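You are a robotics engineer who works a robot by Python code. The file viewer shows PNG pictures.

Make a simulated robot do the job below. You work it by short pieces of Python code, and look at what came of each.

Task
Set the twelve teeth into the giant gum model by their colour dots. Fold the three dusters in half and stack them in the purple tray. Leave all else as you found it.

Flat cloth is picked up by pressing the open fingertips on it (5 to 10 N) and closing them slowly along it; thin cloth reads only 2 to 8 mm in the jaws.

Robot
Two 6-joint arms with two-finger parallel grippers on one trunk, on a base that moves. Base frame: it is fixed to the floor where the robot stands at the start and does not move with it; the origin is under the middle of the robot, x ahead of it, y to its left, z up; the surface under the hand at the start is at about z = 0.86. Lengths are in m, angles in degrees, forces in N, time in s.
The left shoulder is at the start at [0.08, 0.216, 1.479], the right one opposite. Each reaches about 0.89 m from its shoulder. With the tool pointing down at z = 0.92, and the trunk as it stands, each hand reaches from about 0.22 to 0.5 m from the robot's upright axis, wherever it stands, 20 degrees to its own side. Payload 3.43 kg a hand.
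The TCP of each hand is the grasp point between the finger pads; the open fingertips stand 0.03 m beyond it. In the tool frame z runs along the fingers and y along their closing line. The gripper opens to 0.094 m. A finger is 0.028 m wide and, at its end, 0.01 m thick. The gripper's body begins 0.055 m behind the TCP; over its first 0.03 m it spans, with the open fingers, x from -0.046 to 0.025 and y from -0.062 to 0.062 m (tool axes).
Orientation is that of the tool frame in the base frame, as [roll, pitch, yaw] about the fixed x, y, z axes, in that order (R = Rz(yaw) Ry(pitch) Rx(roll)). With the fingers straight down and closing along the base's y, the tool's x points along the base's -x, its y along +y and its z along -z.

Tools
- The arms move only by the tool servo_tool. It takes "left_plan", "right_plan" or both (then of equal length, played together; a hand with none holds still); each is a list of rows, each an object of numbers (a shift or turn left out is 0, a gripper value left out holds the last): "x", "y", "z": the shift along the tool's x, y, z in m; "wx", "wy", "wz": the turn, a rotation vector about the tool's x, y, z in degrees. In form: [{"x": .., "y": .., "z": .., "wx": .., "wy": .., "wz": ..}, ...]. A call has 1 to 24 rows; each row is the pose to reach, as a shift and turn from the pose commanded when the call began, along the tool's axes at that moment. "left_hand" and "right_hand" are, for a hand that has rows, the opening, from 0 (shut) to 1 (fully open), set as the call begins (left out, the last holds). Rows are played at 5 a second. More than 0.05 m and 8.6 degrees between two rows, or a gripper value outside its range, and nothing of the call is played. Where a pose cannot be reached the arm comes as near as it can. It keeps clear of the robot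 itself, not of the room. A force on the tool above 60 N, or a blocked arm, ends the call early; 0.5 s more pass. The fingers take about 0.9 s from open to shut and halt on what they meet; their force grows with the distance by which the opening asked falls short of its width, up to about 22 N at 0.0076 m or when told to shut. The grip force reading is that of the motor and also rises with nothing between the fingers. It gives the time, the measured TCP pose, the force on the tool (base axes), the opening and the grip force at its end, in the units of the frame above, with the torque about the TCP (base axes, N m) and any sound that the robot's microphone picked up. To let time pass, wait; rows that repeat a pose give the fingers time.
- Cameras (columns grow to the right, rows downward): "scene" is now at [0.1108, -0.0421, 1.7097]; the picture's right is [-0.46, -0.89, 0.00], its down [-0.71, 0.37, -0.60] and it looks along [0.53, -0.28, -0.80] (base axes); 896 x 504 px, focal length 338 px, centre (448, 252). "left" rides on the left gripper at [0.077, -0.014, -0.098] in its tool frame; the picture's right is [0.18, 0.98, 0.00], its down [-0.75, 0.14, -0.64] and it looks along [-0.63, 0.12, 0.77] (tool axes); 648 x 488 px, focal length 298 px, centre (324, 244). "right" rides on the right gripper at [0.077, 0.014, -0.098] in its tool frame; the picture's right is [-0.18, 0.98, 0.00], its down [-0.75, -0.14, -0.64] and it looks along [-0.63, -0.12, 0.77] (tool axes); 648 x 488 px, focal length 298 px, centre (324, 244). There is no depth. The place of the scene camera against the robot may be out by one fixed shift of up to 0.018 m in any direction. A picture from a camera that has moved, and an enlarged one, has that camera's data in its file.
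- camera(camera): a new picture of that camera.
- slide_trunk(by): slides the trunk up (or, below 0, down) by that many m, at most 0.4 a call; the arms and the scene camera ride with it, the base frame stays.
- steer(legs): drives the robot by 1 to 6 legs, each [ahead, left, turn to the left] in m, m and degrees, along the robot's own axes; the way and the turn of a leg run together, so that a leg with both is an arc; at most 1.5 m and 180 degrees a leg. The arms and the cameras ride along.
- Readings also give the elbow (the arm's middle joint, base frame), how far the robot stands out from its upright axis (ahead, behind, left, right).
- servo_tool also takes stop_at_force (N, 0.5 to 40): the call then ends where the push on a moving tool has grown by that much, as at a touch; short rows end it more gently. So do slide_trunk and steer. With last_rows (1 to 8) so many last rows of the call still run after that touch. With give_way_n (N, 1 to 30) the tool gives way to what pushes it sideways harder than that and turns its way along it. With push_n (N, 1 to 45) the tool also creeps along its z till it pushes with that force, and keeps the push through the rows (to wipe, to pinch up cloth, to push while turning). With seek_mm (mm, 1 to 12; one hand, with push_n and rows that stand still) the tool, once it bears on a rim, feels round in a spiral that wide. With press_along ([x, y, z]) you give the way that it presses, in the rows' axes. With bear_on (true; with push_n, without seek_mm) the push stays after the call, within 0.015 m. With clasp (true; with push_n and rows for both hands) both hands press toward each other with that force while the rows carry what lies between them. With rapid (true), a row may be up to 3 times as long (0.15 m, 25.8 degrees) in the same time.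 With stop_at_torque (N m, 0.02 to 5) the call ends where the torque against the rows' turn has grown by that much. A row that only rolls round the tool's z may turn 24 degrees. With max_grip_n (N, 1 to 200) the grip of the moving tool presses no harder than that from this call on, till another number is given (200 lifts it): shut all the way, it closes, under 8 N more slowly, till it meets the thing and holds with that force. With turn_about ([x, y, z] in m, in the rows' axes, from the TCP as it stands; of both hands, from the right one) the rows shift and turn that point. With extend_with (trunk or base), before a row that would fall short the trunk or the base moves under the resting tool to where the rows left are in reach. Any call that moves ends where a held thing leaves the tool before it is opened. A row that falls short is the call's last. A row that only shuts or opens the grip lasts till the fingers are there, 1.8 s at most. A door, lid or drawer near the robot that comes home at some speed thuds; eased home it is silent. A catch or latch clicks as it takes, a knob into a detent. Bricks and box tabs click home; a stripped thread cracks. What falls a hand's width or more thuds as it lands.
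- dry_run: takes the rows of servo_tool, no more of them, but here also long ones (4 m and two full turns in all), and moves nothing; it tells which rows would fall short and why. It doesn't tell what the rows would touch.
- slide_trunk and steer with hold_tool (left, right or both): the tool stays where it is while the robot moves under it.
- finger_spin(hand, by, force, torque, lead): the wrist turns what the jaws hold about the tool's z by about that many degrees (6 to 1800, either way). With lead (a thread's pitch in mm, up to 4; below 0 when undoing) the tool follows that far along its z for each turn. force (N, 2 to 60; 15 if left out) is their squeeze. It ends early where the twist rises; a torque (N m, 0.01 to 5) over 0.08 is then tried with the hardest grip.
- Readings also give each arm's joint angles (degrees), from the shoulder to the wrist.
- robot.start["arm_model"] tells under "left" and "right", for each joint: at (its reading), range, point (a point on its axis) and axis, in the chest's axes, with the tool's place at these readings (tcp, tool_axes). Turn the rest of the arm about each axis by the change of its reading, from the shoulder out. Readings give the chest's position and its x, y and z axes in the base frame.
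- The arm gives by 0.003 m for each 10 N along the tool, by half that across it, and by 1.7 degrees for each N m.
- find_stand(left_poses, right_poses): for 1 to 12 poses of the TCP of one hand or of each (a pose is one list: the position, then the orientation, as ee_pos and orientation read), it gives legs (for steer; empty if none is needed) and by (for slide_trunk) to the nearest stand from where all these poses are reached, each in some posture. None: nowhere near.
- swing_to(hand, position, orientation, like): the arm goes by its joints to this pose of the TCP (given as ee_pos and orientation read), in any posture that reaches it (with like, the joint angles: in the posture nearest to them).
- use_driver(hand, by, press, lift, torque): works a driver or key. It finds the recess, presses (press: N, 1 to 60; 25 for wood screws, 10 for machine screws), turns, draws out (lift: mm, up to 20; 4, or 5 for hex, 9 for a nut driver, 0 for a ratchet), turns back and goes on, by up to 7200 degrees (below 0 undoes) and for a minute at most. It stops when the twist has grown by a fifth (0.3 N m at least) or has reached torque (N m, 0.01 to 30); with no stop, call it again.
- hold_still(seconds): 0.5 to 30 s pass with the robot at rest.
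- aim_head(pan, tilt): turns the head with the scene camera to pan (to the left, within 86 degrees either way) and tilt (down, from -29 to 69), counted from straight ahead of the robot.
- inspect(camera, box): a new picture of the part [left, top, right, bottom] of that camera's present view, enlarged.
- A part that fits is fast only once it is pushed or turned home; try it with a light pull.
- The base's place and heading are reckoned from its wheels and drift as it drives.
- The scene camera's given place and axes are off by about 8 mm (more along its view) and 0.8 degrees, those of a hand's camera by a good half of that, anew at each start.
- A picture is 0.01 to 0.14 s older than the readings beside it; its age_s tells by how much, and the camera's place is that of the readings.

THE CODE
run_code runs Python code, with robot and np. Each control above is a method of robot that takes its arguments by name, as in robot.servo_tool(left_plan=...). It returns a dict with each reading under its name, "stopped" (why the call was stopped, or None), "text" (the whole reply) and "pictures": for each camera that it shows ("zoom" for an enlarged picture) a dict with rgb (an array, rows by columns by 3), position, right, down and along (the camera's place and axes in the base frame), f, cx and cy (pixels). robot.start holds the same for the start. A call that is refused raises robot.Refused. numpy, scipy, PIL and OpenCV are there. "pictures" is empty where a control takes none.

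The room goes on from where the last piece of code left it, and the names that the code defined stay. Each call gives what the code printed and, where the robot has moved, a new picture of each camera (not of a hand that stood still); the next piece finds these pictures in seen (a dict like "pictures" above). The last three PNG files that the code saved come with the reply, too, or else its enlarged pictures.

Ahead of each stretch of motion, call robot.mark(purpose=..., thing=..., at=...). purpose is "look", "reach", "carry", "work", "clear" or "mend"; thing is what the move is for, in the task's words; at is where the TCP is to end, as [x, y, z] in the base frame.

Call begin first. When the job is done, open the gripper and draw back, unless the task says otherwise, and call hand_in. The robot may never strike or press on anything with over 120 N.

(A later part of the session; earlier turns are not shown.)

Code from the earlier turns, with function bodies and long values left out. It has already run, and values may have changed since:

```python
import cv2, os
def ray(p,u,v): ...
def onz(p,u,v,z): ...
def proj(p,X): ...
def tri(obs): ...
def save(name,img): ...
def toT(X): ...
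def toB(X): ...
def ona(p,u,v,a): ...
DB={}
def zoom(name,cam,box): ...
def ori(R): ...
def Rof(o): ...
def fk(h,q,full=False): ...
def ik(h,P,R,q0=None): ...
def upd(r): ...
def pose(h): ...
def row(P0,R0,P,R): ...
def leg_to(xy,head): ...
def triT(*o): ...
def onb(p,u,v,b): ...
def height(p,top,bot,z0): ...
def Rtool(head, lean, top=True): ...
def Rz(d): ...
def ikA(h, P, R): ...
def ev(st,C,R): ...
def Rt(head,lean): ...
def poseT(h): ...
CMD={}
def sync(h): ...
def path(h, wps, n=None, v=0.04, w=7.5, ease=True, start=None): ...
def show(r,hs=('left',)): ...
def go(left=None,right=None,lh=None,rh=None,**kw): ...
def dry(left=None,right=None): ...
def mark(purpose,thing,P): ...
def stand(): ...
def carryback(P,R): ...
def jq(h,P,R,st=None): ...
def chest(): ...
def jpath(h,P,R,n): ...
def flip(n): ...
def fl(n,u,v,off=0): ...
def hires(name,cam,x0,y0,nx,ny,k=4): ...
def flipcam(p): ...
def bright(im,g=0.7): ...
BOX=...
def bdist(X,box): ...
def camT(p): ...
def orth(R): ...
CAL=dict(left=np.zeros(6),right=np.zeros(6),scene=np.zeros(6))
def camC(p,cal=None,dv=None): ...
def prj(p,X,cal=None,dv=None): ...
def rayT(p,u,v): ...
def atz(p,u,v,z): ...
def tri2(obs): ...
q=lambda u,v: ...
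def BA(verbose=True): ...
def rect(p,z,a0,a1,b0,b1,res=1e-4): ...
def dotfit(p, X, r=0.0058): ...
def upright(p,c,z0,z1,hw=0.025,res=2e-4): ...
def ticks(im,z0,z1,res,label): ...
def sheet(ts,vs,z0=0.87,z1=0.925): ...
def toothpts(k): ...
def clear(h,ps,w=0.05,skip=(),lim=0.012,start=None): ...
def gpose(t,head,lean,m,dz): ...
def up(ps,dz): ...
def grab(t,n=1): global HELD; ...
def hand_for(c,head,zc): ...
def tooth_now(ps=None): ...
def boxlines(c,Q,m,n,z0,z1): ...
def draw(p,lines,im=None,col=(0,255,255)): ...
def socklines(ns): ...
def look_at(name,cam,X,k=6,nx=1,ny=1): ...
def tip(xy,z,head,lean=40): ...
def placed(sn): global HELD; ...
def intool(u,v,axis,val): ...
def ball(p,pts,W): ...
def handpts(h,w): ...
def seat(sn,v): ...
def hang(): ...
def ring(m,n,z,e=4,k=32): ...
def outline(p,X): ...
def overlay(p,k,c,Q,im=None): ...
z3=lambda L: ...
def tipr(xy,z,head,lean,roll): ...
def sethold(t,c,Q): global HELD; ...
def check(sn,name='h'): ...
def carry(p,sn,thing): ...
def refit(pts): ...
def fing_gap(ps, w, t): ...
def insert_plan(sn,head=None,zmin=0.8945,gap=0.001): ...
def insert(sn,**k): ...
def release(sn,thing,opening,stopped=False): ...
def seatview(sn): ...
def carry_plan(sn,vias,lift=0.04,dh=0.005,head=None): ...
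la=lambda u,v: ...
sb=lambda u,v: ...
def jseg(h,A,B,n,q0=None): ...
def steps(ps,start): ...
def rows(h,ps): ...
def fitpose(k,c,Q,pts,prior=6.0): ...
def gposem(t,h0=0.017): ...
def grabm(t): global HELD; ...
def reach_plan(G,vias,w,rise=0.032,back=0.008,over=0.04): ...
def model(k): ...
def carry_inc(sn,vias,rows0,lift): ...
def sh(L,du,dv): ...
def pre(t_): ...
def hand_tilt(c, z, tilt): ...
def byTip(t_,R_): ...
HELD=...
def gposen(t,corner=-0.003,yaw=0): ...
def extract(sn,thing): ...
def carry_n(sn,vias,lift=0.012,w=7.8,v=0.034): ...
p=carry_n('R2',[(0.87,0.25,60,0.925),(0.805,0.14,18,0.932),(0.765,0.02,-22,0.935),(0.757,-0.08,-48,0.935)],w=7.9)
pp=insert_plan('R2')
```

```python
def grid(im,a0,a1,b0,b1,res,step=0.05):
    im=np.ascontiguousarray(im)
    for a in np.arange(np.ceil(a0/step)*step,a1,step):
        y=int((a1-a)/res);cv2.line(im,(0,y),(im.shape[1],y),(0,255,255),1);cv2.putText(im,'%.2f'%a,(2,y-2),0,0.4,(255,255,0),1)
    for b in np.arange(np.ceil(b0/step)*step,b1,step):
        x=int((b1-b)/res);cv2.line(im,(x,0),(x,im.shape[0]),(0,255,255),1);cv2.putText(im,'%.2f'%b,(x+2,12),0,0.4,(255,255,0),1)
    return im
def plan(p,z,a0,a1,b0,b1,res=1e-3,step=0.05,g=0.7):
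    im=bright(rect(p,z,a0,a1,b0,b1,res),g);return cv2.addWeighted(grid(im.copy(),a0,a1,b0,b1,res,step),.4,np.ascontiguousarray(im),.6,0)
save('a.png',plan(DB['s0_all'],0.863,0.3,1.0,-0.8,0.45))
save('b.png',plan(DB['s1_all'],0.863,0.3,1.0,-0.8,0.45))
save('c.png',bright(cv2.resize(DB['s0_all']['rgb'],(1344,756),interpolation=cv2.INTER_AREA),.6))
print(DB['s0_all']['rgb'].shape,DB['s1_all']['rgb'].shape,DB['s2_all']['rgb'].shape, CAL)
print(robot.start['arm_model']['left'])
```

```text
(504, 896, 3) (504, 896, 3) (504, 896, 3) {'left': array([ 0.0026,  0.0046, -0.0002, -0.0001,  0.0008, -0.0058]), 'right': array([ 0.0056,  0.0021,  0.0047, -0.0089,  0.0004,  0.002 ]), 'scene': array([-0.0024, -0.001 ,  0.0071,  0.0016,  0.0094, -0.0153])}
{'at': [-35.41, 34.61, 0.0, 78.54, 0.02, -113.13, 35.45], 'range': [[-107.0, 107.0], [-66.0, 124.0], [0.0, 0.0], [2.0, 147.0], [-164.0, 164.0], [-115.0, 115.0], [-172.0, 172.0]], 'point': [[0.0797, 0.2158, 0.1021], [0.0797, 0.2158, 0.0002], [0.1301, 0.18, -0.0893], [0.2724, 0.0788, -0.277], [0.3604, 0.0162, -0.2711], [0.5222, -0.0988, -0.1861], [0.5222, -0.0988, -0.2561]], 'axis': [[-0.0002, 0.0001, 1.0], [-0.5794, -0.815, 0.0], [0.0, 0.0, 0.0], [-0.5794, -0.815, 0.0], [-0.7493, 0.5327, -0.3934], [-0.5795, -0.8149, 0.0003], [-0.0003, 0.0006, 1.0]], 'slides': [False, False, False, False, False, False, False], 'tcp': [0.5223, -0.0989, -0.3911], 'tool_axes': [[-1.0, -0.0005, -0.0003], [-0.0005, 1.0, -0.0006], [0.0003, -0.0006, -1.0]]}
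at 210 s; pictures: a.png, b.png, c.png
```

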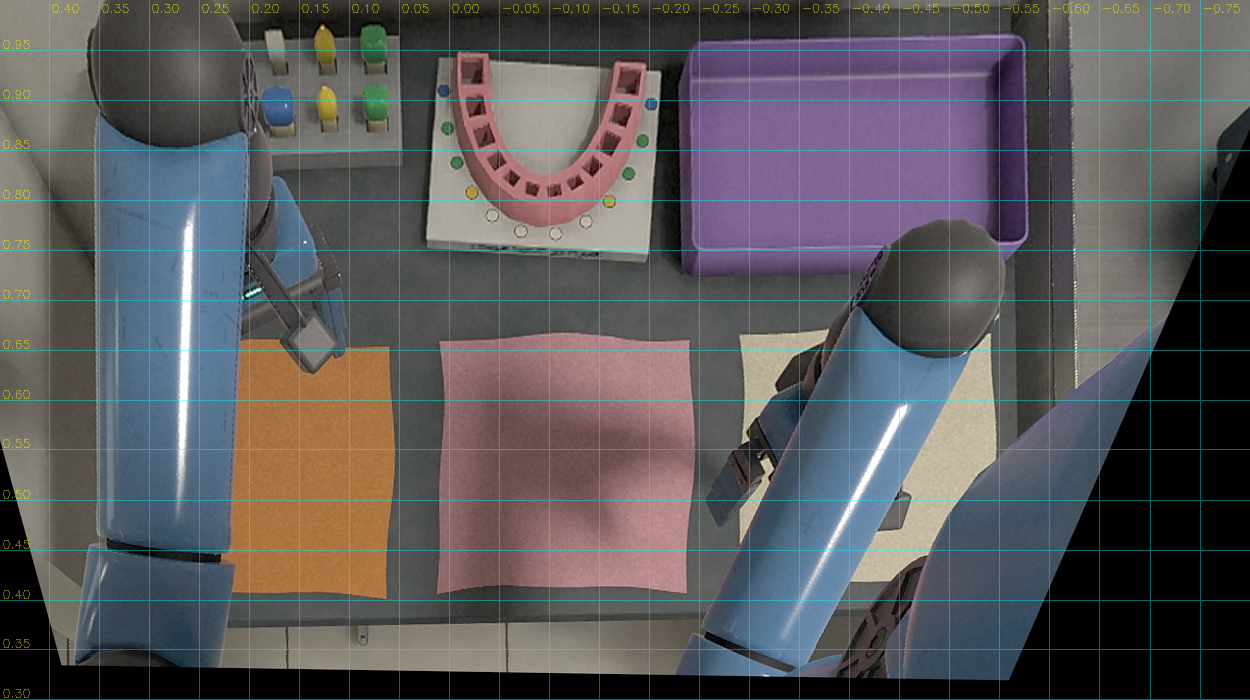

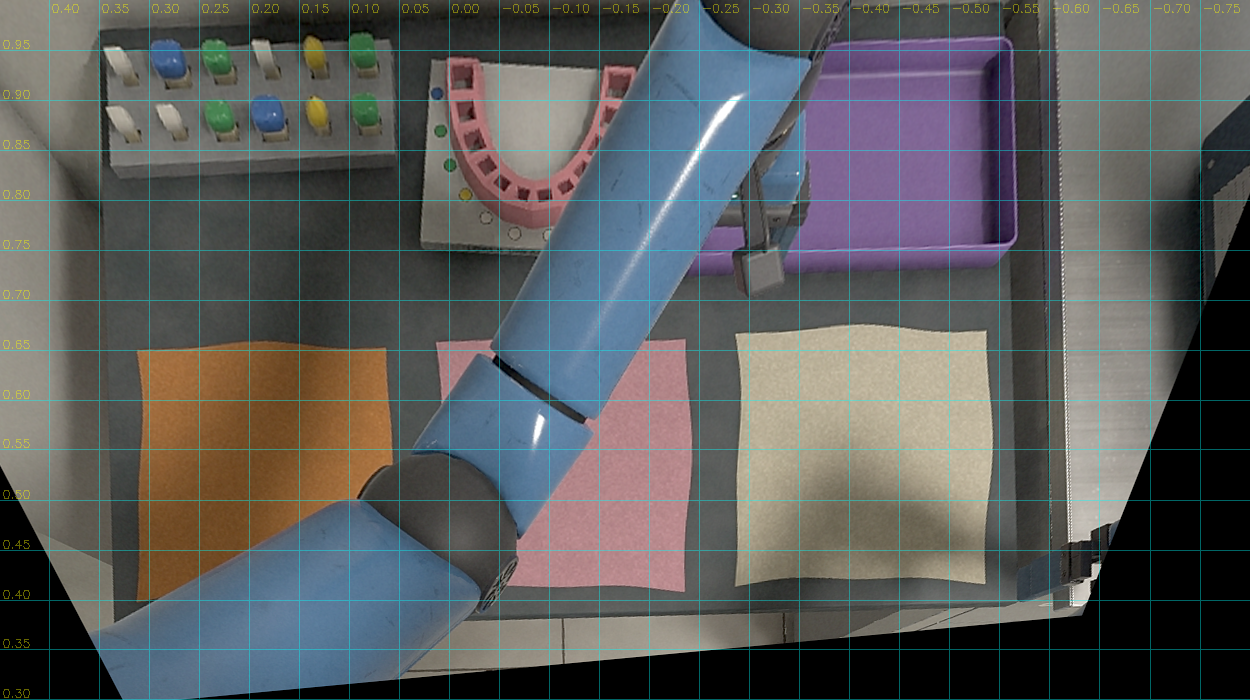

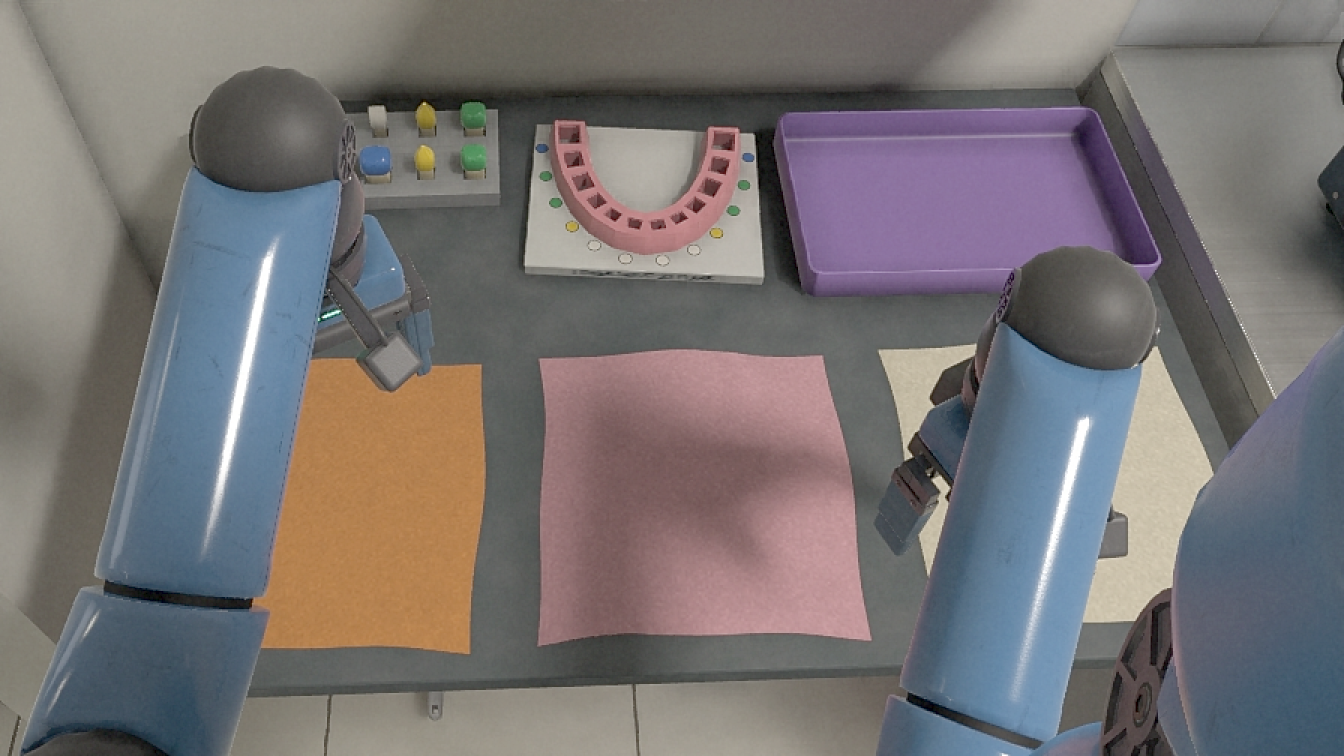

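```python
print([ (k,robot.start[k]) for k in robot.start if 'stands' in k or 'chest' in k or 'elbow' in k])
ims=[bright(robot.start['pictures'][k]['rgb'],.6) for k in('left','right')]
save('a.png',np.vstack([np.hstack(ims),np.hstack([bright(DB['r1']['rgb'],.6),bright(DB['r2']['rgb'],.6)])]))
save('b.png',bright(robot.start['pictures']['scene']['rgb'],.6))
# end of the counter as seen earlier from the left hand over R1
Rl=Rz(-79.8)@Rz(-92.4)@Rt(92.4,45);Pl=np.array([0.781,-0.0805,0.9511])
def ray_hand(P,R,u,v,s=-1):
    r=np.array([0.18*(-s),0.98,0]);d=np.array([-0.75,-0.14*s,-0.64]);al=np.array([-0.63,-0.12*s,0.77])
    return P+R@np.array([0.077,0.014*s,-0.098]),R@(r*(u-324)/298+d*(v-244)/298+al)
for uv in((20,185),(20,200),(225,222)):
    o,d=ray_hand(Pl,Rl,*uv);print(uv,o+d*(-0.59-o[1])/d[1])
```

```text
[('left_elbow', [0.273, 0.079, 1.202]), ('right_elbow', [0.089, -0.226, 1.115]), ('stands out', [0.58, 0.33, 0.31, 0.51]), ('chest position', [0.0003, -0.0002, 1.4788]), ('chest axes', [[1.0, 0.0, -0.0002], [0.0, 1.0, 0.0001], [0.0002, -0.0001, 1.0]])]
(20, 185) [ 0.3937 -0.59    0.8834]
(20, 200) [ 0.3983 -0.59    0.9085]
(225, 222) [ 0.7269 -0.59    0.8884]
at 210 s; pictures: a.png, b.png
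```

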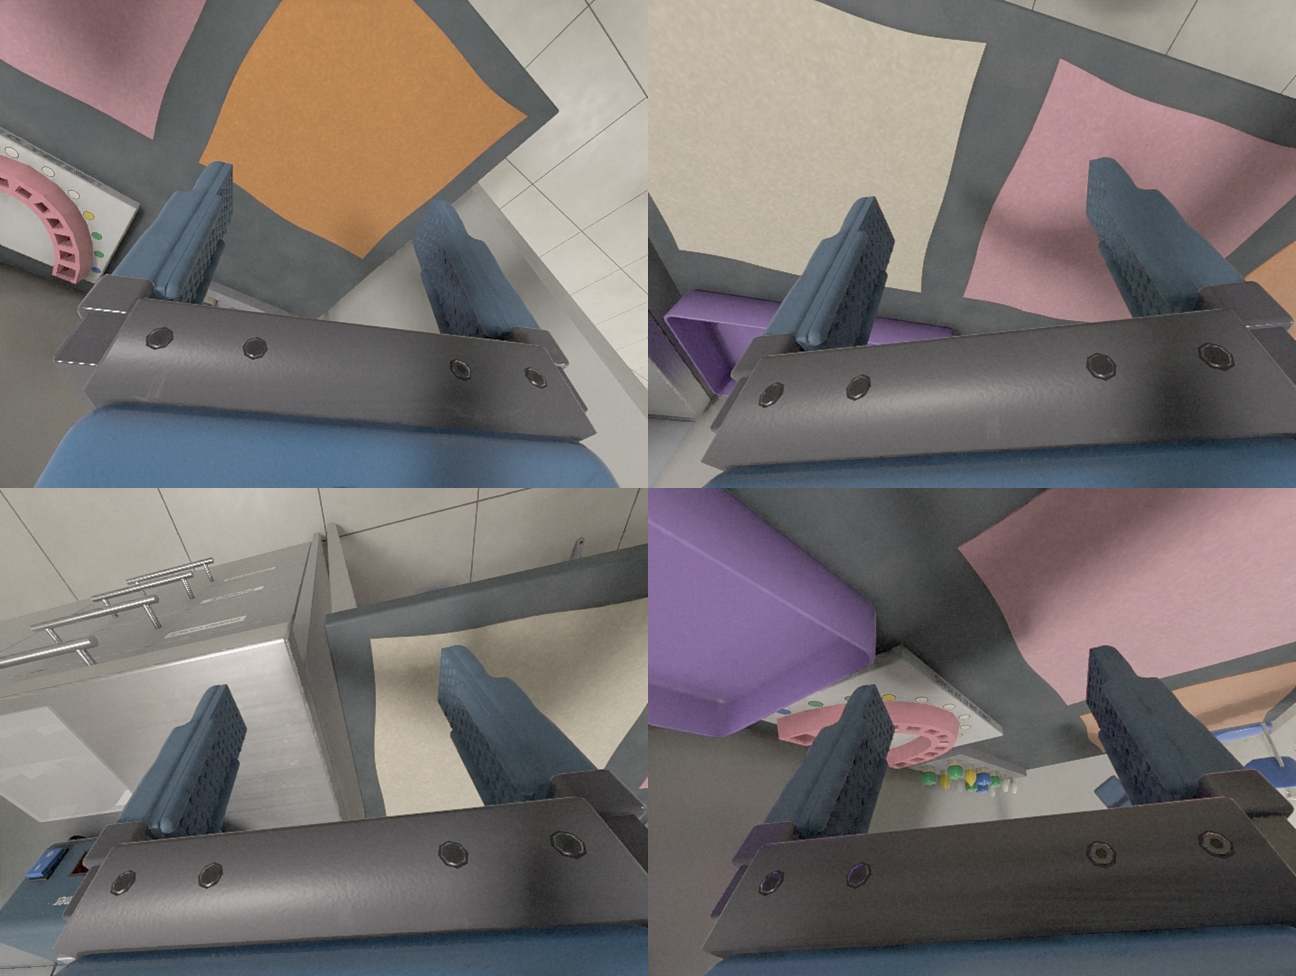

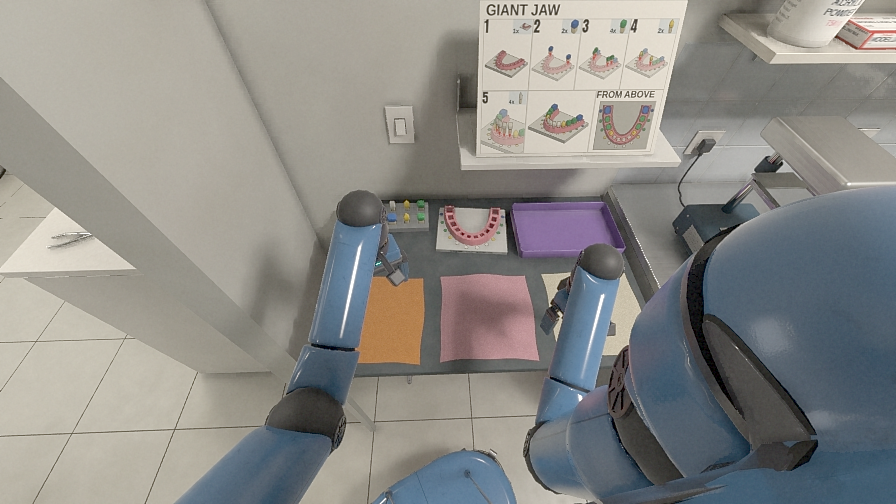

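```python
S=hires('d0','scene',336,252,2,2,4)
save('a.png',plan(S,0.863,0.36,1.0,-0.65,0.1,res=0.0007))
def Rd(h,lean,yaw=0):
    l=np.radians(lean);z=np.array([np.sin(l),0,-np.cos(l)]);x=np.array([0,1. if h=='left' else -1.,0])
    return Rz(yaw)@np.stack([x,np.cross(z,x),z],1)
HS=0.095
def pair(a,b,z,lean=0,yaw=0,hs=None):
    hs=hs or HS
    return {h:byTip(np.array([a,b,z])+Rz(yaw)@[0,s*hs,0],Rd(h,lean,yaw)) for h,s in(('left',1),('right',-1))}
st0=stand();print(st0)
for tz in(1.32,1.37,1.42):
    print('trunk',tz)
    for nm,a in(('cream',(0.541,-0.412,0.862,0)),('cream hover',(0.541,-0.412,0.90,0)),('lift',(0.56,-0.412,1.0,25)),('pink',(0.533,-0.114,0.862,0)),('pink hover',(0.533,-0.114,0.90,0)),('plift',(0.55,-0.114,1.0,25)),('hang',(0.90,-0.393,0.98,55)),('end',(0.79,-0.393,0.88,35))):
        o=pair(*a);q=[jq(h,*o[h],st=st0[:3]+(tz,)) for h in o]
        print(nm,[None if x is None else (x[0].astype(int).tolist(),np.round(x[1],2).tolist()) for x in q])
```

```text
(np.float64(0.19493396949191386), np.float64(-0.11498359682200587), -14.899999999999999, np.float64(1.3199))
trunk 1.32
cream [([-46, 18, 99, 0, -117, 29], [0.4, -0.05, 0.99]), ([-12, 6, 116, 0, -121, -117], [0.28, -0.38, 0.96])]
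cream hover [([-46, 20, 103, 0, -123, 29], [0.4, -0.07, 0.99]), ([-12, 9, 120, 0, -128, -117], [0.3, -0.38, 0.97])]
lift [([-56, 23, 116, 30, -126, 39], [0.38, -0.09, 1.0]), ([-19, 8, 139, 17, -125, -112], [0.29, -0.39, 0.97])]
pink [([-9, -16, 138, 0, -122, 66], [0.27, 0.1, 0.96]), ([38, 3, 119, 0, -122, -67], [0.27, -0.32, 0.96])]
pink hover [([-9, -12, 143, 0, -130, 66], [0.29, 0.09, 0.96]), ([38, 6, 123, 0, -129, -67], [0.28, -0.31, 0.96])]
plift [([-22, -12, 162, 19, -127, 67], [0.3, 0.1, 0.96]), ([45, 5, 143, -15, -125, -71], [0.28, -0.31, 0.96])]
hang [([-29, 32, 80, 37, -71, 46], [0.49, -0.08, 1.03]), ([-1, 29, 85, 15, -61, -107], [0.41, -0.4, 1.02])]
end [([-34, 24, 85, 26, -84, 45], [0.45, -0.06, 1.01]), ([-3, 19, 93, 11, -78, -107], [0.36, -0.39, 0.99])]
trunk 1.37
cream [([-46, 15, 93, 0, -109, 29], [0.39, -0.04, 1.03]), ([-12, 3, 109, 0, -112, -117], [0.27, -0.37, 1.01])]
cream hover [([-46, 17, 98, 0, -115, 29], [0.4, -0.05, 1.03]), ([-12, 5, 114, 0, -119, -117], [0.28, -0.37, 1.01])]
lift [([-56, 18, 112, 27, -119, 34], [0.37, -0.06, 1.04]), ([-19, 2, 135, 15, -114, -115], [0.26, -0.37, 1.01])]
pink [([-9, -19, 131, 0, -111, 66], [0.25, 0.11, 1.02]), ([38, 0, 113, 0, -113, -67], [0.25, -0.33, 1.01])]
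pink hover [([-9, -17, 136, 0, -119, 66], [0.26, 0.1, 1.01]), ([38, 2, 118, 0, -120, -67], [0.26, -0.32, 1.01])]
plift [([-22, -22, 156, 16, -112, 62], [0.25, 0.13, 1.02]), ([45, -2, 139, -13, -114, -68], [0.24, -0.33, 1.01])]
hang [([-29, 30, 74, 39, -64, 41], [0.48, -0.08, 1.08]), ([-1, 27, 79, 17, -53, -110], [0.4, -0.4, 1.06])]
end [([-34, 23, 77, 26, -77, 41], [0.44, -0.06, 1.05]), ([-3, 17, 86, 11, -70, -109], [0.35, -0.39, 1.04])]
trunk 1.42
cream [([-46, 14, 86, 0, -100, 29], [0.39, -0.04, 1.08]), ([-12, 1, 102, 0, -103, -117], [0.26, -0.36, 1.06])]
cream hover [([-46, 15, 92, 0, -107, 29], [0.39, -0.04, 1.08]), ([-12, 2, 108, 0, -110, -117], [0.26, -0.37, 1.06])]
lift [([-56, 14, 108, 25, -111, 30], [0.37, -0.04, 1.08]), ([-19, -4, 129, 14, -104, -118], [0.23, -0.35, 1.06])]
pink [([-9, -21, 123, 0, -102, 66], [0.24, 0.11, 1.07]), ([38, -2, 105, 0, -104, -67], [0.24, -0.33, 1.06])]
pink hover [([-9, -20, 129, 0, -109, 66], [0.25, 0.11, 1.07]), ([38, -1, 111, 0, -111, -67], [0.25, -0.33, 1.06])]
plift [([-22, -28, 149, 15, -100, 58], [0.22, 0.16, 1.08]), ([45, -7, 133, -13, -104, -65], [0.21, -0.35, 1.06])]
hang [([-29, 30, 65, 43, -58, 35], [0.48, -0.07, 1.12]), ([-1, 26, 71, 19, -45, -113], [0.4, -0.4, 1.11])]
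end [([-34, 23, 68, 27, -69, 37], [0.44, -0.06, 1.1]), ([-3, 17, 77, 12, -61, -111], [0.35, -0.39, 1.08])]
at 210 s; pictures: a.png
```

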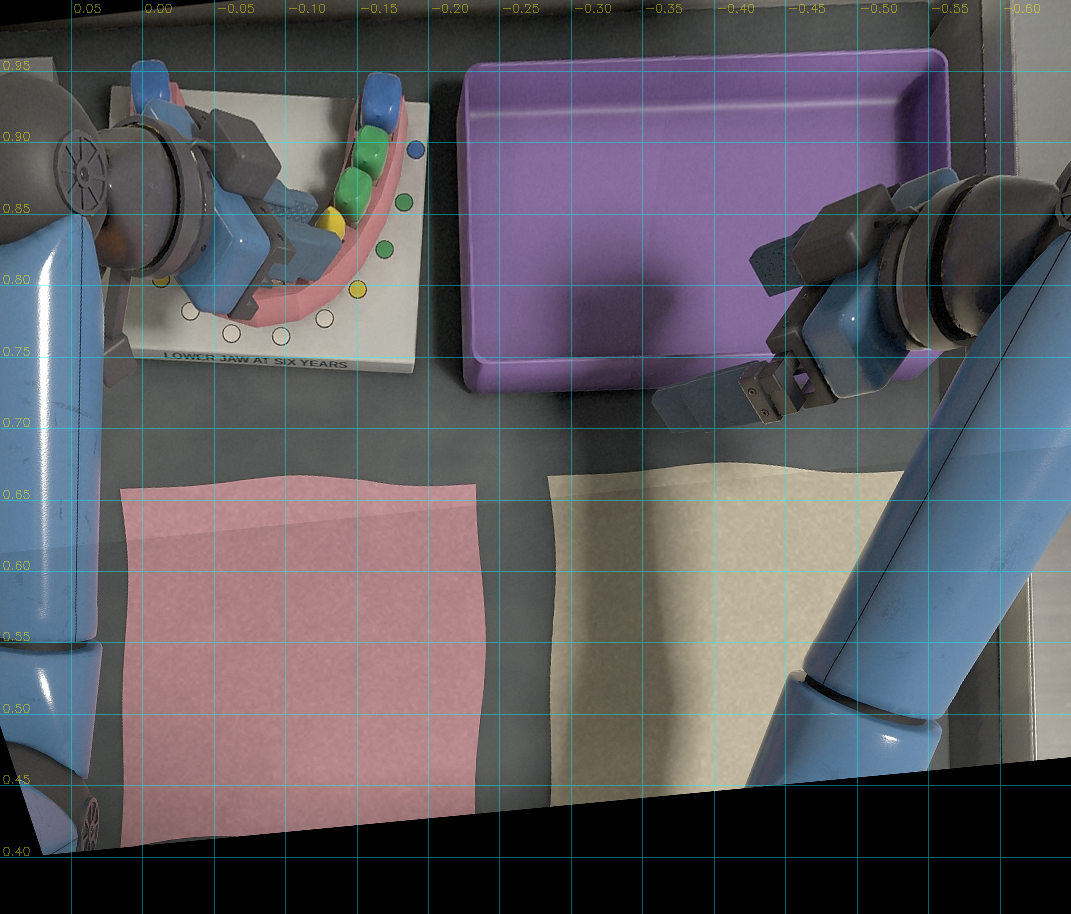

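```python
P,R=CMD['left'];d=R[:,2]*[1,1,0];d/=np.linalg.norm(d)
r0=[(P+[0,0,0.011]-d*0.002,R),(P+[0,0,0.03]-d*0.007,R)]
p=r0+path('left',[tip((0.745,-0.135),0.945,-62,40),tip((0.68,-0.19),0.94,-70,32)],start=r0[1])
print(len(p),steps(p,CMD['left']));clear('left',p,0.02,lim=0.02);print(jq('left',*p[-1]))
t=robot.dry_run(left_plan=rows('left',p))['text'];print(t)
if t.startswith('every row'):
    mark('clear','white incisor',p[-1][0]);r=go(p)
    mark('reach','cream duster',pair(0.541,-0.412,0.862)['left'][0])
    r=upd(robot.slide_trunk(by=0.12,hold_tool='both'));show(r,('left','right'));sync('left');sync('right');print(stand())
    r=upd(robot.aim_head(pan=8,tilt=55))
```

```text
7 (np.float64(0.033888728076176225), np.float64(4.56982013640356))
clear {'finger/gum': np.float64(9.7), 'finger/f0': np.float64(1.0), 'finger/f1': np.float64(7.6), 'finger/f2': np.float64(15.0), 'finger/b0': np.float64(2.3), 'finger/b4': np.float64(0.0), 'finger/x': np.float64(15.0)} J4min 110.0 J6min -105.0
(array([ -10.,    6.,  124.,  -23., -105.,   34.]), array([0.3957, 0.0409, 0.9638]), array([ 0.6374, -0.073 ,  1.1393]))
every row is in reach
t 212.2 stopped None
left T [ 0.674  -0.1753  0.9662] err [-0.5 -0.2  0.8] [ 0.03 -0.08 -0.05] F [-0.   1.7  2.1] w 0.0184 gf 0.0 q [-10.4, 6.1, 0.0, 124.1, 22.6, -105.0, -33.9]
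["left joints allow a turn about the tool's z of: [130.0, -200.0]"]
t 214.5 stopped None
left T [ 0.6743 -0.1749  0.9658] err [-0.2  0.2  0.4] [-0.07 -0.11 -0.05] F [0.3 0.8 1.2] w 0.0184 gf 0.1 q [-10.2, -1.3, 0.0, 109.6, 22.1, -84.7, -42.4]
right T [ 0.7053 -0.3794  0.9649] err [ 0.  -0.3  0. ] [0. 0. 0.] F [-0.3  0.2 -0.8] w 0.0938 gf 0.1 q [0.9, 14.9, 0.0, 89.6, 29.1, -92.9, -66.6]
(np.float64(0.19480025297260506), np.float64(-0.11493755453205487), -14.899999999999999, np.float64(1.4382))
at 216 s; pictures: scene, left
```

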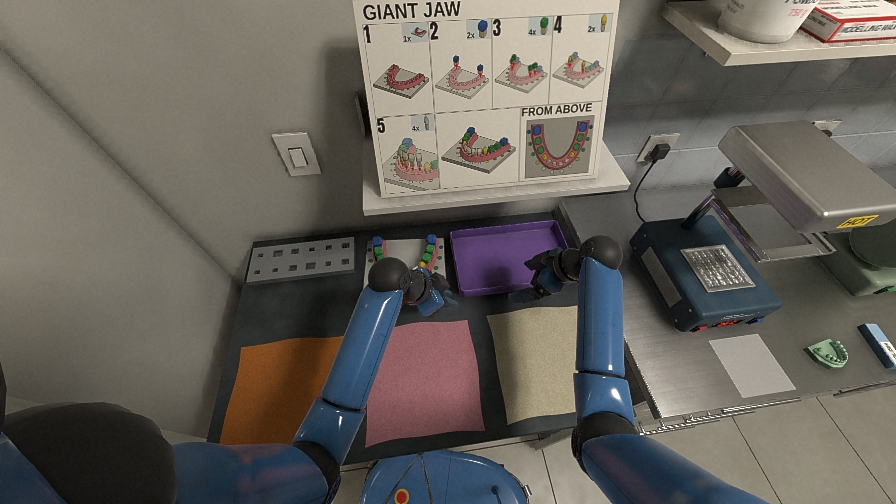

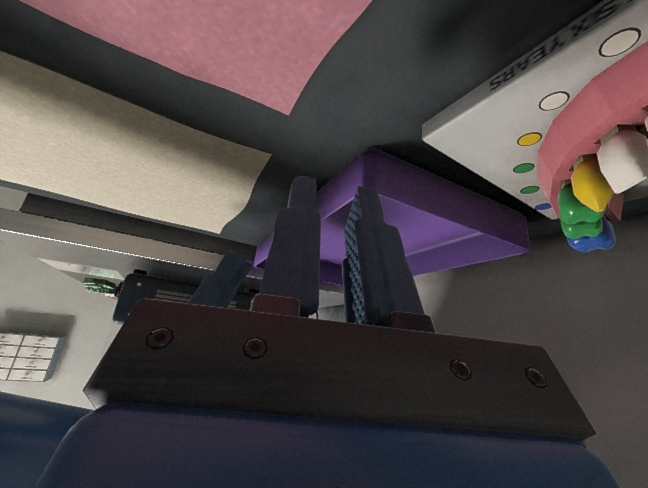

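```python
S=hires('d1','scene',336,208,2,2,4)
save('a.png',plan(S,0.863,0.36,1.0,-0.65,0.1,res=0.0007))
save('b.png',plan(S,0.900,0.68,1.0,-0.62,-0.18,res=0.0004))
a=look_at('t_r','right',np.array([0.83,-0.09,0.91]),4)
save('c.png',bright(a['rgb']))
```

```text
at 216 s; pictures: a.png, b.png, c.png
```

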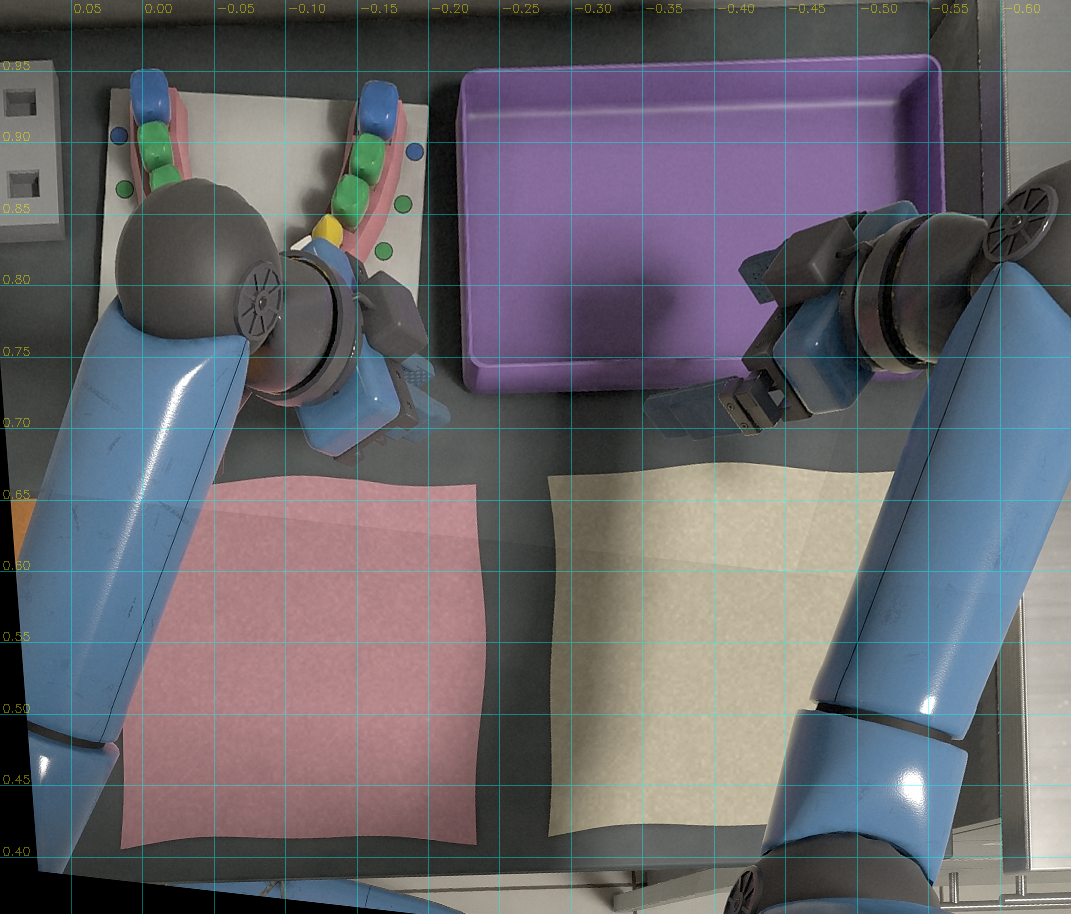

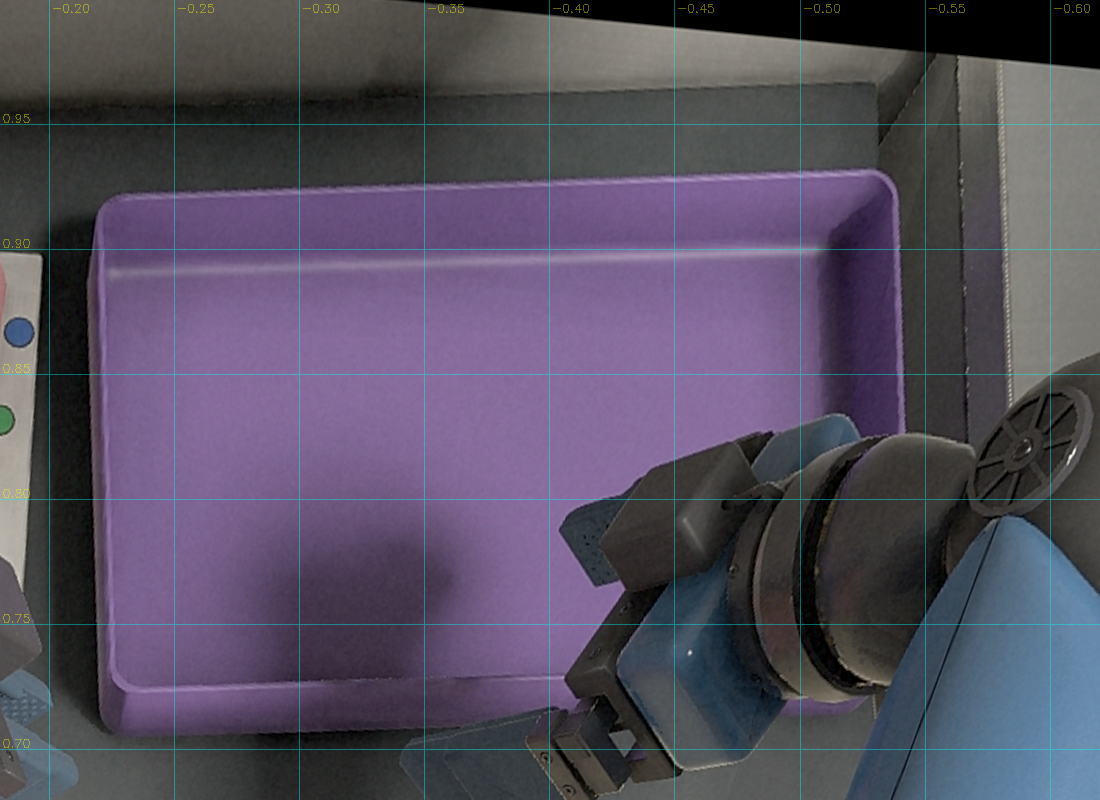

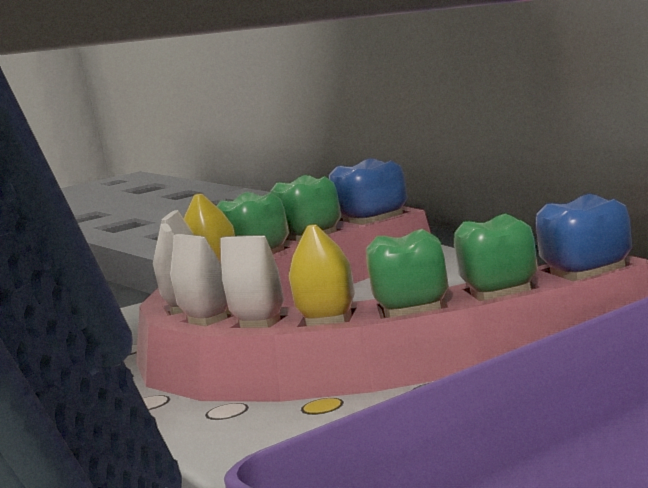

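```python
BOX['tray']=((0.722,-0.545,0.86),(0.932,-0.218,0.902));BOX['counter']=((0.385,-1.5,0.0),(1.0,-0.575,0.912))
TRAY=(0.827,-0.382,1.8)
def path2(wps,n=None,v=0.04,w=7.5,ease=True,start=None):
    st=start or CMD
    if n is None:n=max(len(path(h,[x[h] for x in wps],v=v,w=w,ease=ease,start=st[h])) for h in('left','right'))
    return {h:path(h,[x[h] for x in wps],n=n,v=v,w=w,ease=ease,start=st[h]) for h in('left','right')}
def dry2(p):
    t=robot.dry_run(left_plan=rows('left',p['left']),right_plan=rows('right',p['right']))['text'];print(len(p['left']),[np.round(steps(p[h],CMD[h]),3) for h in p],t);return 'short' not in t and 'every row' in t
DU={'cream':(0.543,-0.41,0.5)}
a_,b_,y_=DU['cream']
p=path2([pair(a_+0.012,b_+0.005,0.905,0,y_),pair(a_,b_,0.885,0,y_)])
for h in p:clear(h,p[h],0.06,lim=0.025)
if dry2(p):
    mark('reach','cream duster',pair(a_,b_,0.862,0,y_)['left'][0]);r=go(p['left'],p['right'],0.64,0.64)
```

```text
clear {'finger/table': np.float64(23.0)} J4min 87.0 J6min -103.0
clear {'finger/table': np.float64(23.0)} J4min 90.0 J6min -108.0
8 [array([0.029, 5.98 ]), array([0.03 , 7.287])] every row is in reach
t 217.7 stopped None
left T [ 0.542  -0.3149  0.9154] err [-0.2  0.1  0.4] [-0.   0.2  0.3] F [-0.   1.4  2. ] w 0.0605 gf 0.0 q [-46.1, 14.2, 0.0, 86.8, 0.1, -101.1, -28.2]
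right T [ 0.5431 -0.5048  0.9148] err [-0.8  0.2 -0.2] [-0.1  0.1 -0.2] F [ 0.4 -0.5 -0.1] w 0.0598 gf 0.1 q [11.3, 1.7, 0.0, 102.7, -0.1, -104.3, -116.5]
["left joints allow a turn about the tool's z of: [140.0, -200.0]", "right joints allow a turn about the tool's z of: [280.0, -50.0]"]
at 218 s; pictures: scene, right, left
```

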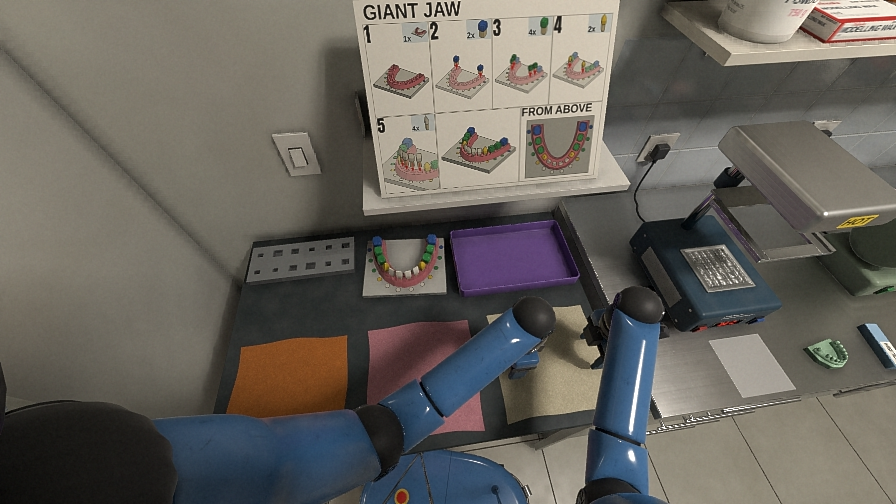

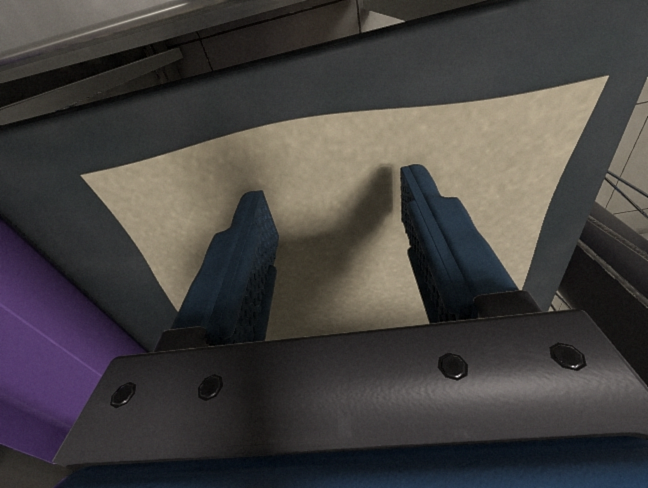

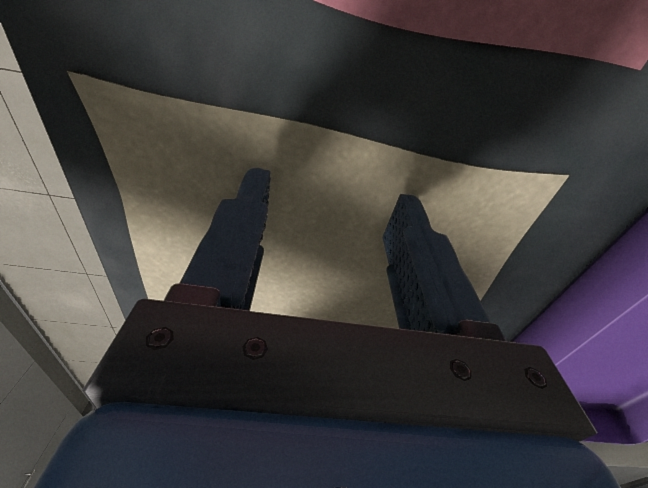

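```python
def cam(c):
    p=dict(robot.camera(camera=c)['pictures'][c]);p['cam']=c;return p
L=cam('left');Rr=cam('right');DB['c_l']=L;DB['c_r']=Rr
for z in(0.861,0.863):
    cl=[atz(L,*uv,z) for uv in((67.5,71),(569.5,175.5))];cr=[atz(Rr,*uv,z) for uv in((608.5,75.5),(80,175))]
    print(z,cl,cr,np.mean(cl,0),np.mean(cr,0),np.linalg.norm(cl[0]-cl[1]),np.linalg.norm(cr[0]-cr[1]))
save('a.png',np.hstack([plan(L,0.862,0.38,0.72,-0.42,-0.24,res=0.0005),plan(Rr,0.862,0.38,0.72,-0.58,-0.40,res=0.0005)]))
```

```text
0.861 [array([ 0.4182, -0.2922,  0.861 ]), array([ 0.6826, -0.2911,  0.861 ])] [array([ 0.4035, -0.5248,  0.861 ]), array([ 0.6704, -0.5247,  0.861 ])] [ 0.5504 -0.2917  0.861 ] [ 0.537  -0.5248  0.861 ] 0.26438279098264506 0.266917957505691
0.863 [array([ 0.4196, -0.2916,  0.863 ]), array([ 0.6806, -0.2905,  0.863 ])] [array([ 0.4051, -0.5255,  0.863 ]), array([ 0.6685, -0.5254,  0.863 ])] [ 0.5501 -0.291   0.863 ] [ 0.5368 -0.5254  0.863 ] 0.26100517668931156 0.26337073616416284
at 218 s; pictures: a.png
```

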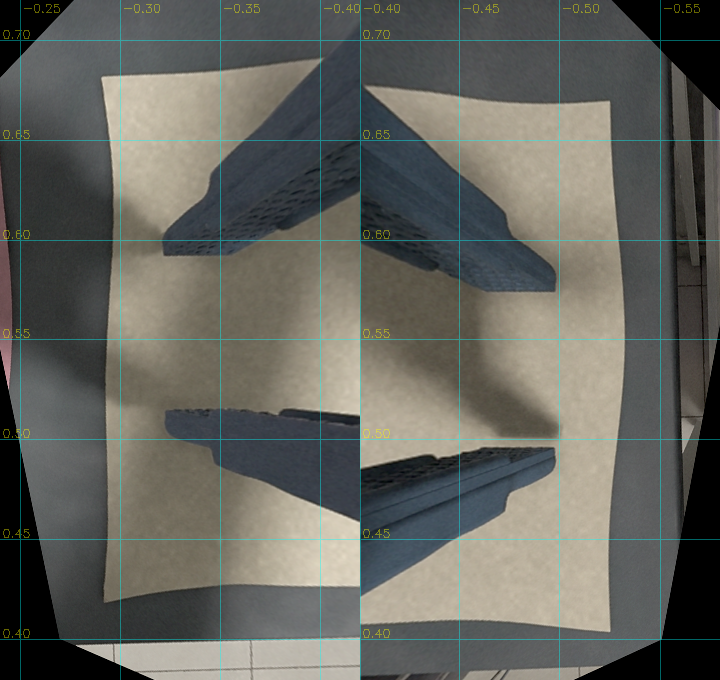

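```python
def cam(c):
    p=dict(robot.camera(camera=c)['pictures'][c]);p['cam']=c
    if c!='scene':p=flipcam(p);p['tcp']=poseT(c)
    return p
L=cam('left');Rr=cam('right');DB['c_l']=L;DB['c_r']=Rr
fl=lambda u,v:(648-u,488-v)
for z in(0.861,0.863,0.865):
    cl=[atz(L,*fl(*uv),z) for uv in((67.5,71),(569.5,175.5))];cr=[atz(Rr,*fl(*uv),z) for uv in((608.5,75.5),(80,175))]
    print(z,cl,cr,np.mean(cl,0),np.mean(cr,0),np.linalg.norm(cl[0]-cl[1]),np.linalg.norm(cr[0]-cr[1]))
save('a.png',np.hstack([plan(L,0.862,0.38,0.72,-0.42,-0.24,res=0.0005),plan(Rr,0.862,0.38,0.72,-0.58,-0.40,res=0.0005)]))
```

```text
0.861 [array([ 0.4156, -0.2844,  0.861 ]), array([ 0.67  , -0.2835,  0.861 ])] [array([ 0.4163, -0.5336,  0.861 ]), array([ 0.6769, -0.5339,  0.861 ])] [ 0.5428 -0.284   0.861 ] [ 0.5466 -0.5337  0.861 ] 0.25439712853338886 0.2606007658580179
0.863 [array([ 0.417 , -0.2837,  0.863 ]), array([ 0.668 , -0.2829,  0.863 ])] [array([ 0.4179, -0.5342,  0.863 ]), array([ 0.6749, -0.5345,  0.863 ])] [ 0.5425 -0.2833  0.863 ] [ 0.5464 -0.5344  0.863 ] 0.2510205118766032 0.2570758279020387
0.865 [array([ 0.4185, -0.2831,  0.865 ]), array([ 0.6661, -0.2823,  0.865 ])] [array([ 0.4195, -0.5349,  0.865 ]), array([ 0.673 , -0.5351,  0.865 ])] [ 0.5423 -0.2827  0.865 ] [ 0.5462 -0.535   0.865 ] 0.24764389521981747 0.2535508899460595
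at 218 s; pictures: a.png
```

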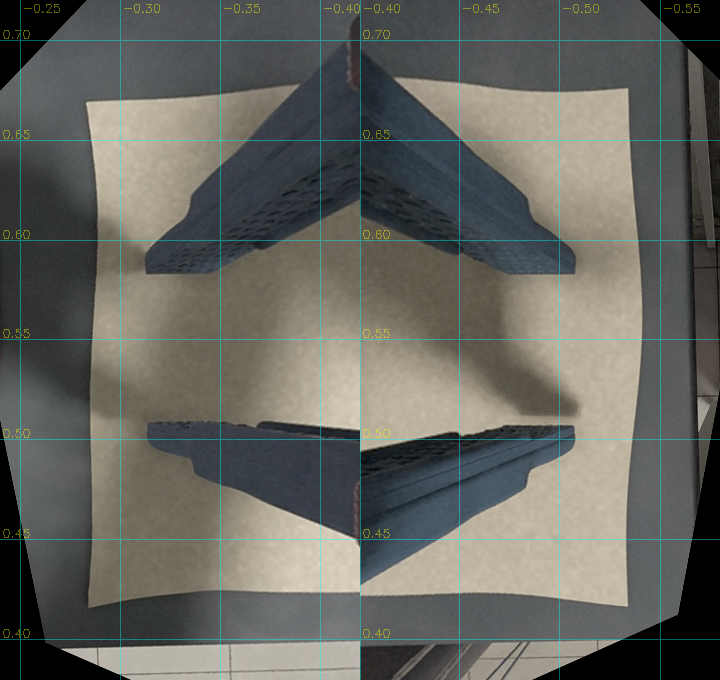

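```python
DU['cream']=(0.545,-0.409,0.9);a_,b_,y_=DU['cream']
p=path2([pair(a_,b_,0.866,0,y_)],n=2,ease=False)
r=go(p['left'],p['right'])
mark('work','cream duster',pair(a_,b_,0.862,0,y_)['left'][0])
r=go([CMD['left']]*4,[CMD['right']]*4,push_n=8)
print(r['text'][:1500])
```

```text
t 218.5 stopped None
left T [ 0.5436 -0.3131  0.8962] err [0.1 0.9 0.2] [-0.   0.2 -0.2] F [-1.   1.4  1.4] w 0.0605 gf 0.1 q [-45.7, 13.9, 0.0, 83.9, 0.2, -97.8, -28.6]
right T [ 0.5464 -0.5032  0.8956] err [-0.1  0.8 -0.4] [-0.1  0.1 -0.1] F [-1.3  0.1 -0.6] w 0.0598 gf 0.1 q [10.7, 1.7, 0.0, 99.2, -0.2, -101.0, -116.5]
["left joints allow a turn about the tool's z of: [140.0, -200.0]", "right joints allow a turn about the tool's z of: [280.0, -50.0]"]
t 219.5 stopped None
left T [ 0.5434 -0.313   0.8919] err [-0.1  1.  -4.1] [-0.1  0.1 -0.1] F [-0.6  3.   6.6] w 0.0605 gf 0.0 q [-45.8, 13.9, 0.0, 82.9, 0.1, -96.9, -28.5]
right T [ 0.5467 -0.5033  0.8917] err [ 0.2  0.7 -4.3] [-0.3 -0.1 -0.2] F [-1.  -0.9  7.3] w 0.0598 gf 0.1 q [10.8, 1.7, 0.0, 98.4, -0.2, -99.8, -116.5]
["left joints allow a turn about the tool's z of: [140.0, -200.0]", "right joints allow a turn about the tool's z of: [280.0, -50.0]"]
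t: 219.5
left_ee_pos: [0.3512, -0.5195, 0.8919]
left_orientation: [-179.9, 0.1, 64.8]
left_wrist_force: [0.8, 3.0, 6.6]
left_mean force: [0.05, 1.64, 1.96]
left_torque: [0.17, -0.18, 0.09]
left_gripper_width: 0.0605
left_gripper_force: 0.0
left_joint angles: [-45.8, 13.9, 0.0, 82.9, 0.1, -96.9, -28.5]
left_elbow: [0.333, -0.201, 1.096]
right_ee_pos: [0.2707, -0.692, 0.8917]
right_orientation: [-179.9, -0.3, -115.3]
right_wrist_force: [-1.3, -0.4, 7.3]
right_mean force: [-1.01, 0.27, 3.34]
right_torque: [-0.15, -0.19, 0.3]
right_gripper_width: 0.0598
right_gripper_force: 0.1
right_joint angles: [10.8, 1.7, 0.0, 98.4, -0.2, -99.8, -116.5]
right_elbow: [0.073, -0.441, 1.077]
left joints allow a turn about the tool's z of: [140.0, -200.0]
right joints allow a turn about the tool's z of: [280.0, -50.0]
trunk travel left (down, up): [-0.771, 0.069]
robot x, y, heading: [0.1257, -0.194, -40.9]
stands out: [0.49, 0.38, 0.34, 0.39]
chest position: [0.1244, -0.1872, 1.4384]
chest axes: [[0.7555, -0.6552, 0.0007], [0.6552, 0.7555, -0.0007], [-0.0001, 0.001, 1.0]]
head pan, tilt: [8.0, 54.9]
at 220 s; pictures: scene, right, left
```

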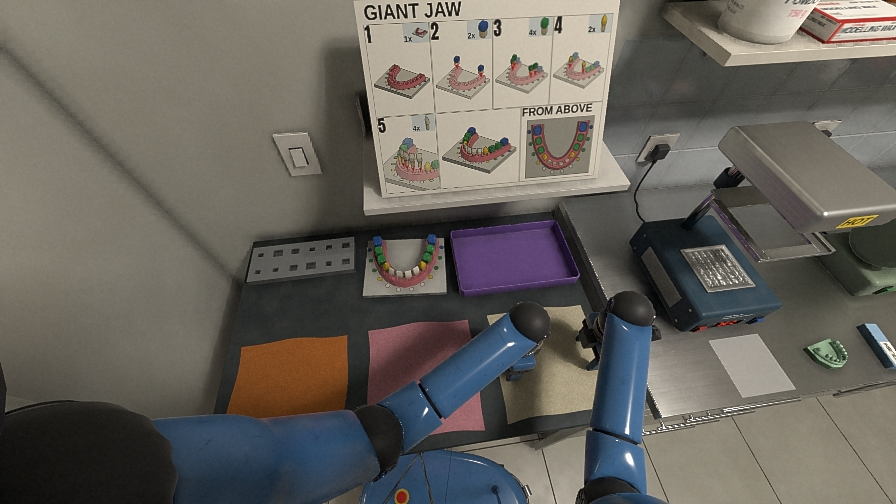

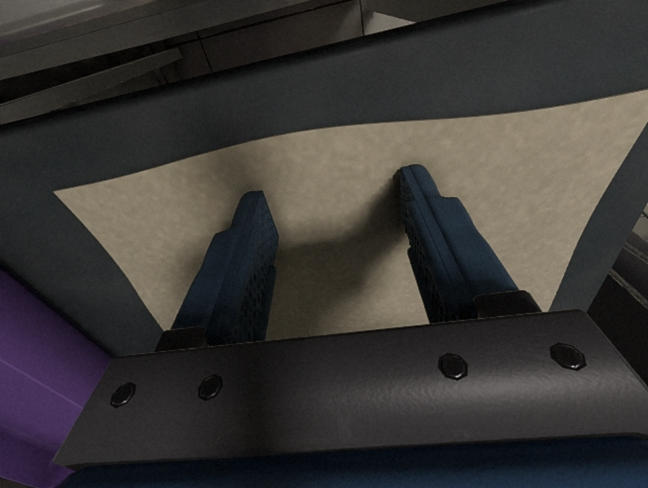

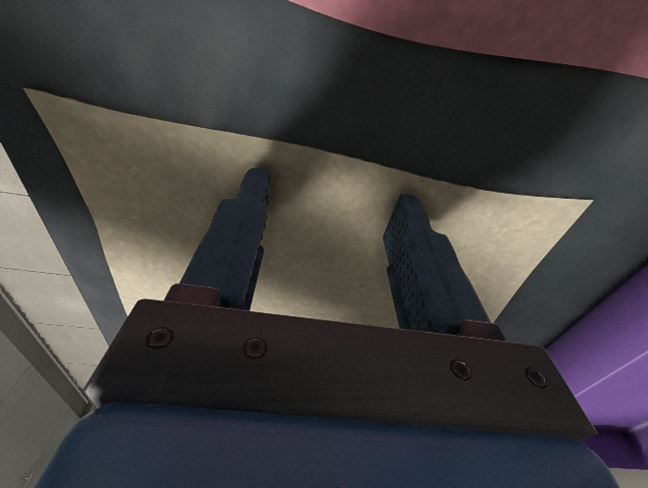

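```python
r=go([CMD['left']]*8,[CMD['right']]*8,0.0,0.0,push_n=8,max_grip_n=7)
```

```text
t 226.6 stopped None
left T [ 0.5437 -0.3139  0.892 ] err [ 0.2  0.1 -4. ] [-0.29 -0.31  0.3 ] F [ 1.2 -0.2  7.3] w 0.0031 gf 7.2 q [-45.9, 13.9, 0.0, 83.0, -0.1, -96.5, -28.0]
right T [ 0.5462 -0.5035  0.8917] err [-0.3  0.5 -4.3] [-0.4  -0.11  0.  ] F [-1.2 -0.8  8.4] w 0.0024 gf 18.1 q [10.8, 1.6, 0.0, 98.5, -0.3, -99.9, -116.7]
["left joints allow a turn about the tool's z of: [140.0, -200.0]", "right joints allow a turn about the tool's z of: [280.0, -50.0]"]
at 227 s; pictures: scene, right, left
```

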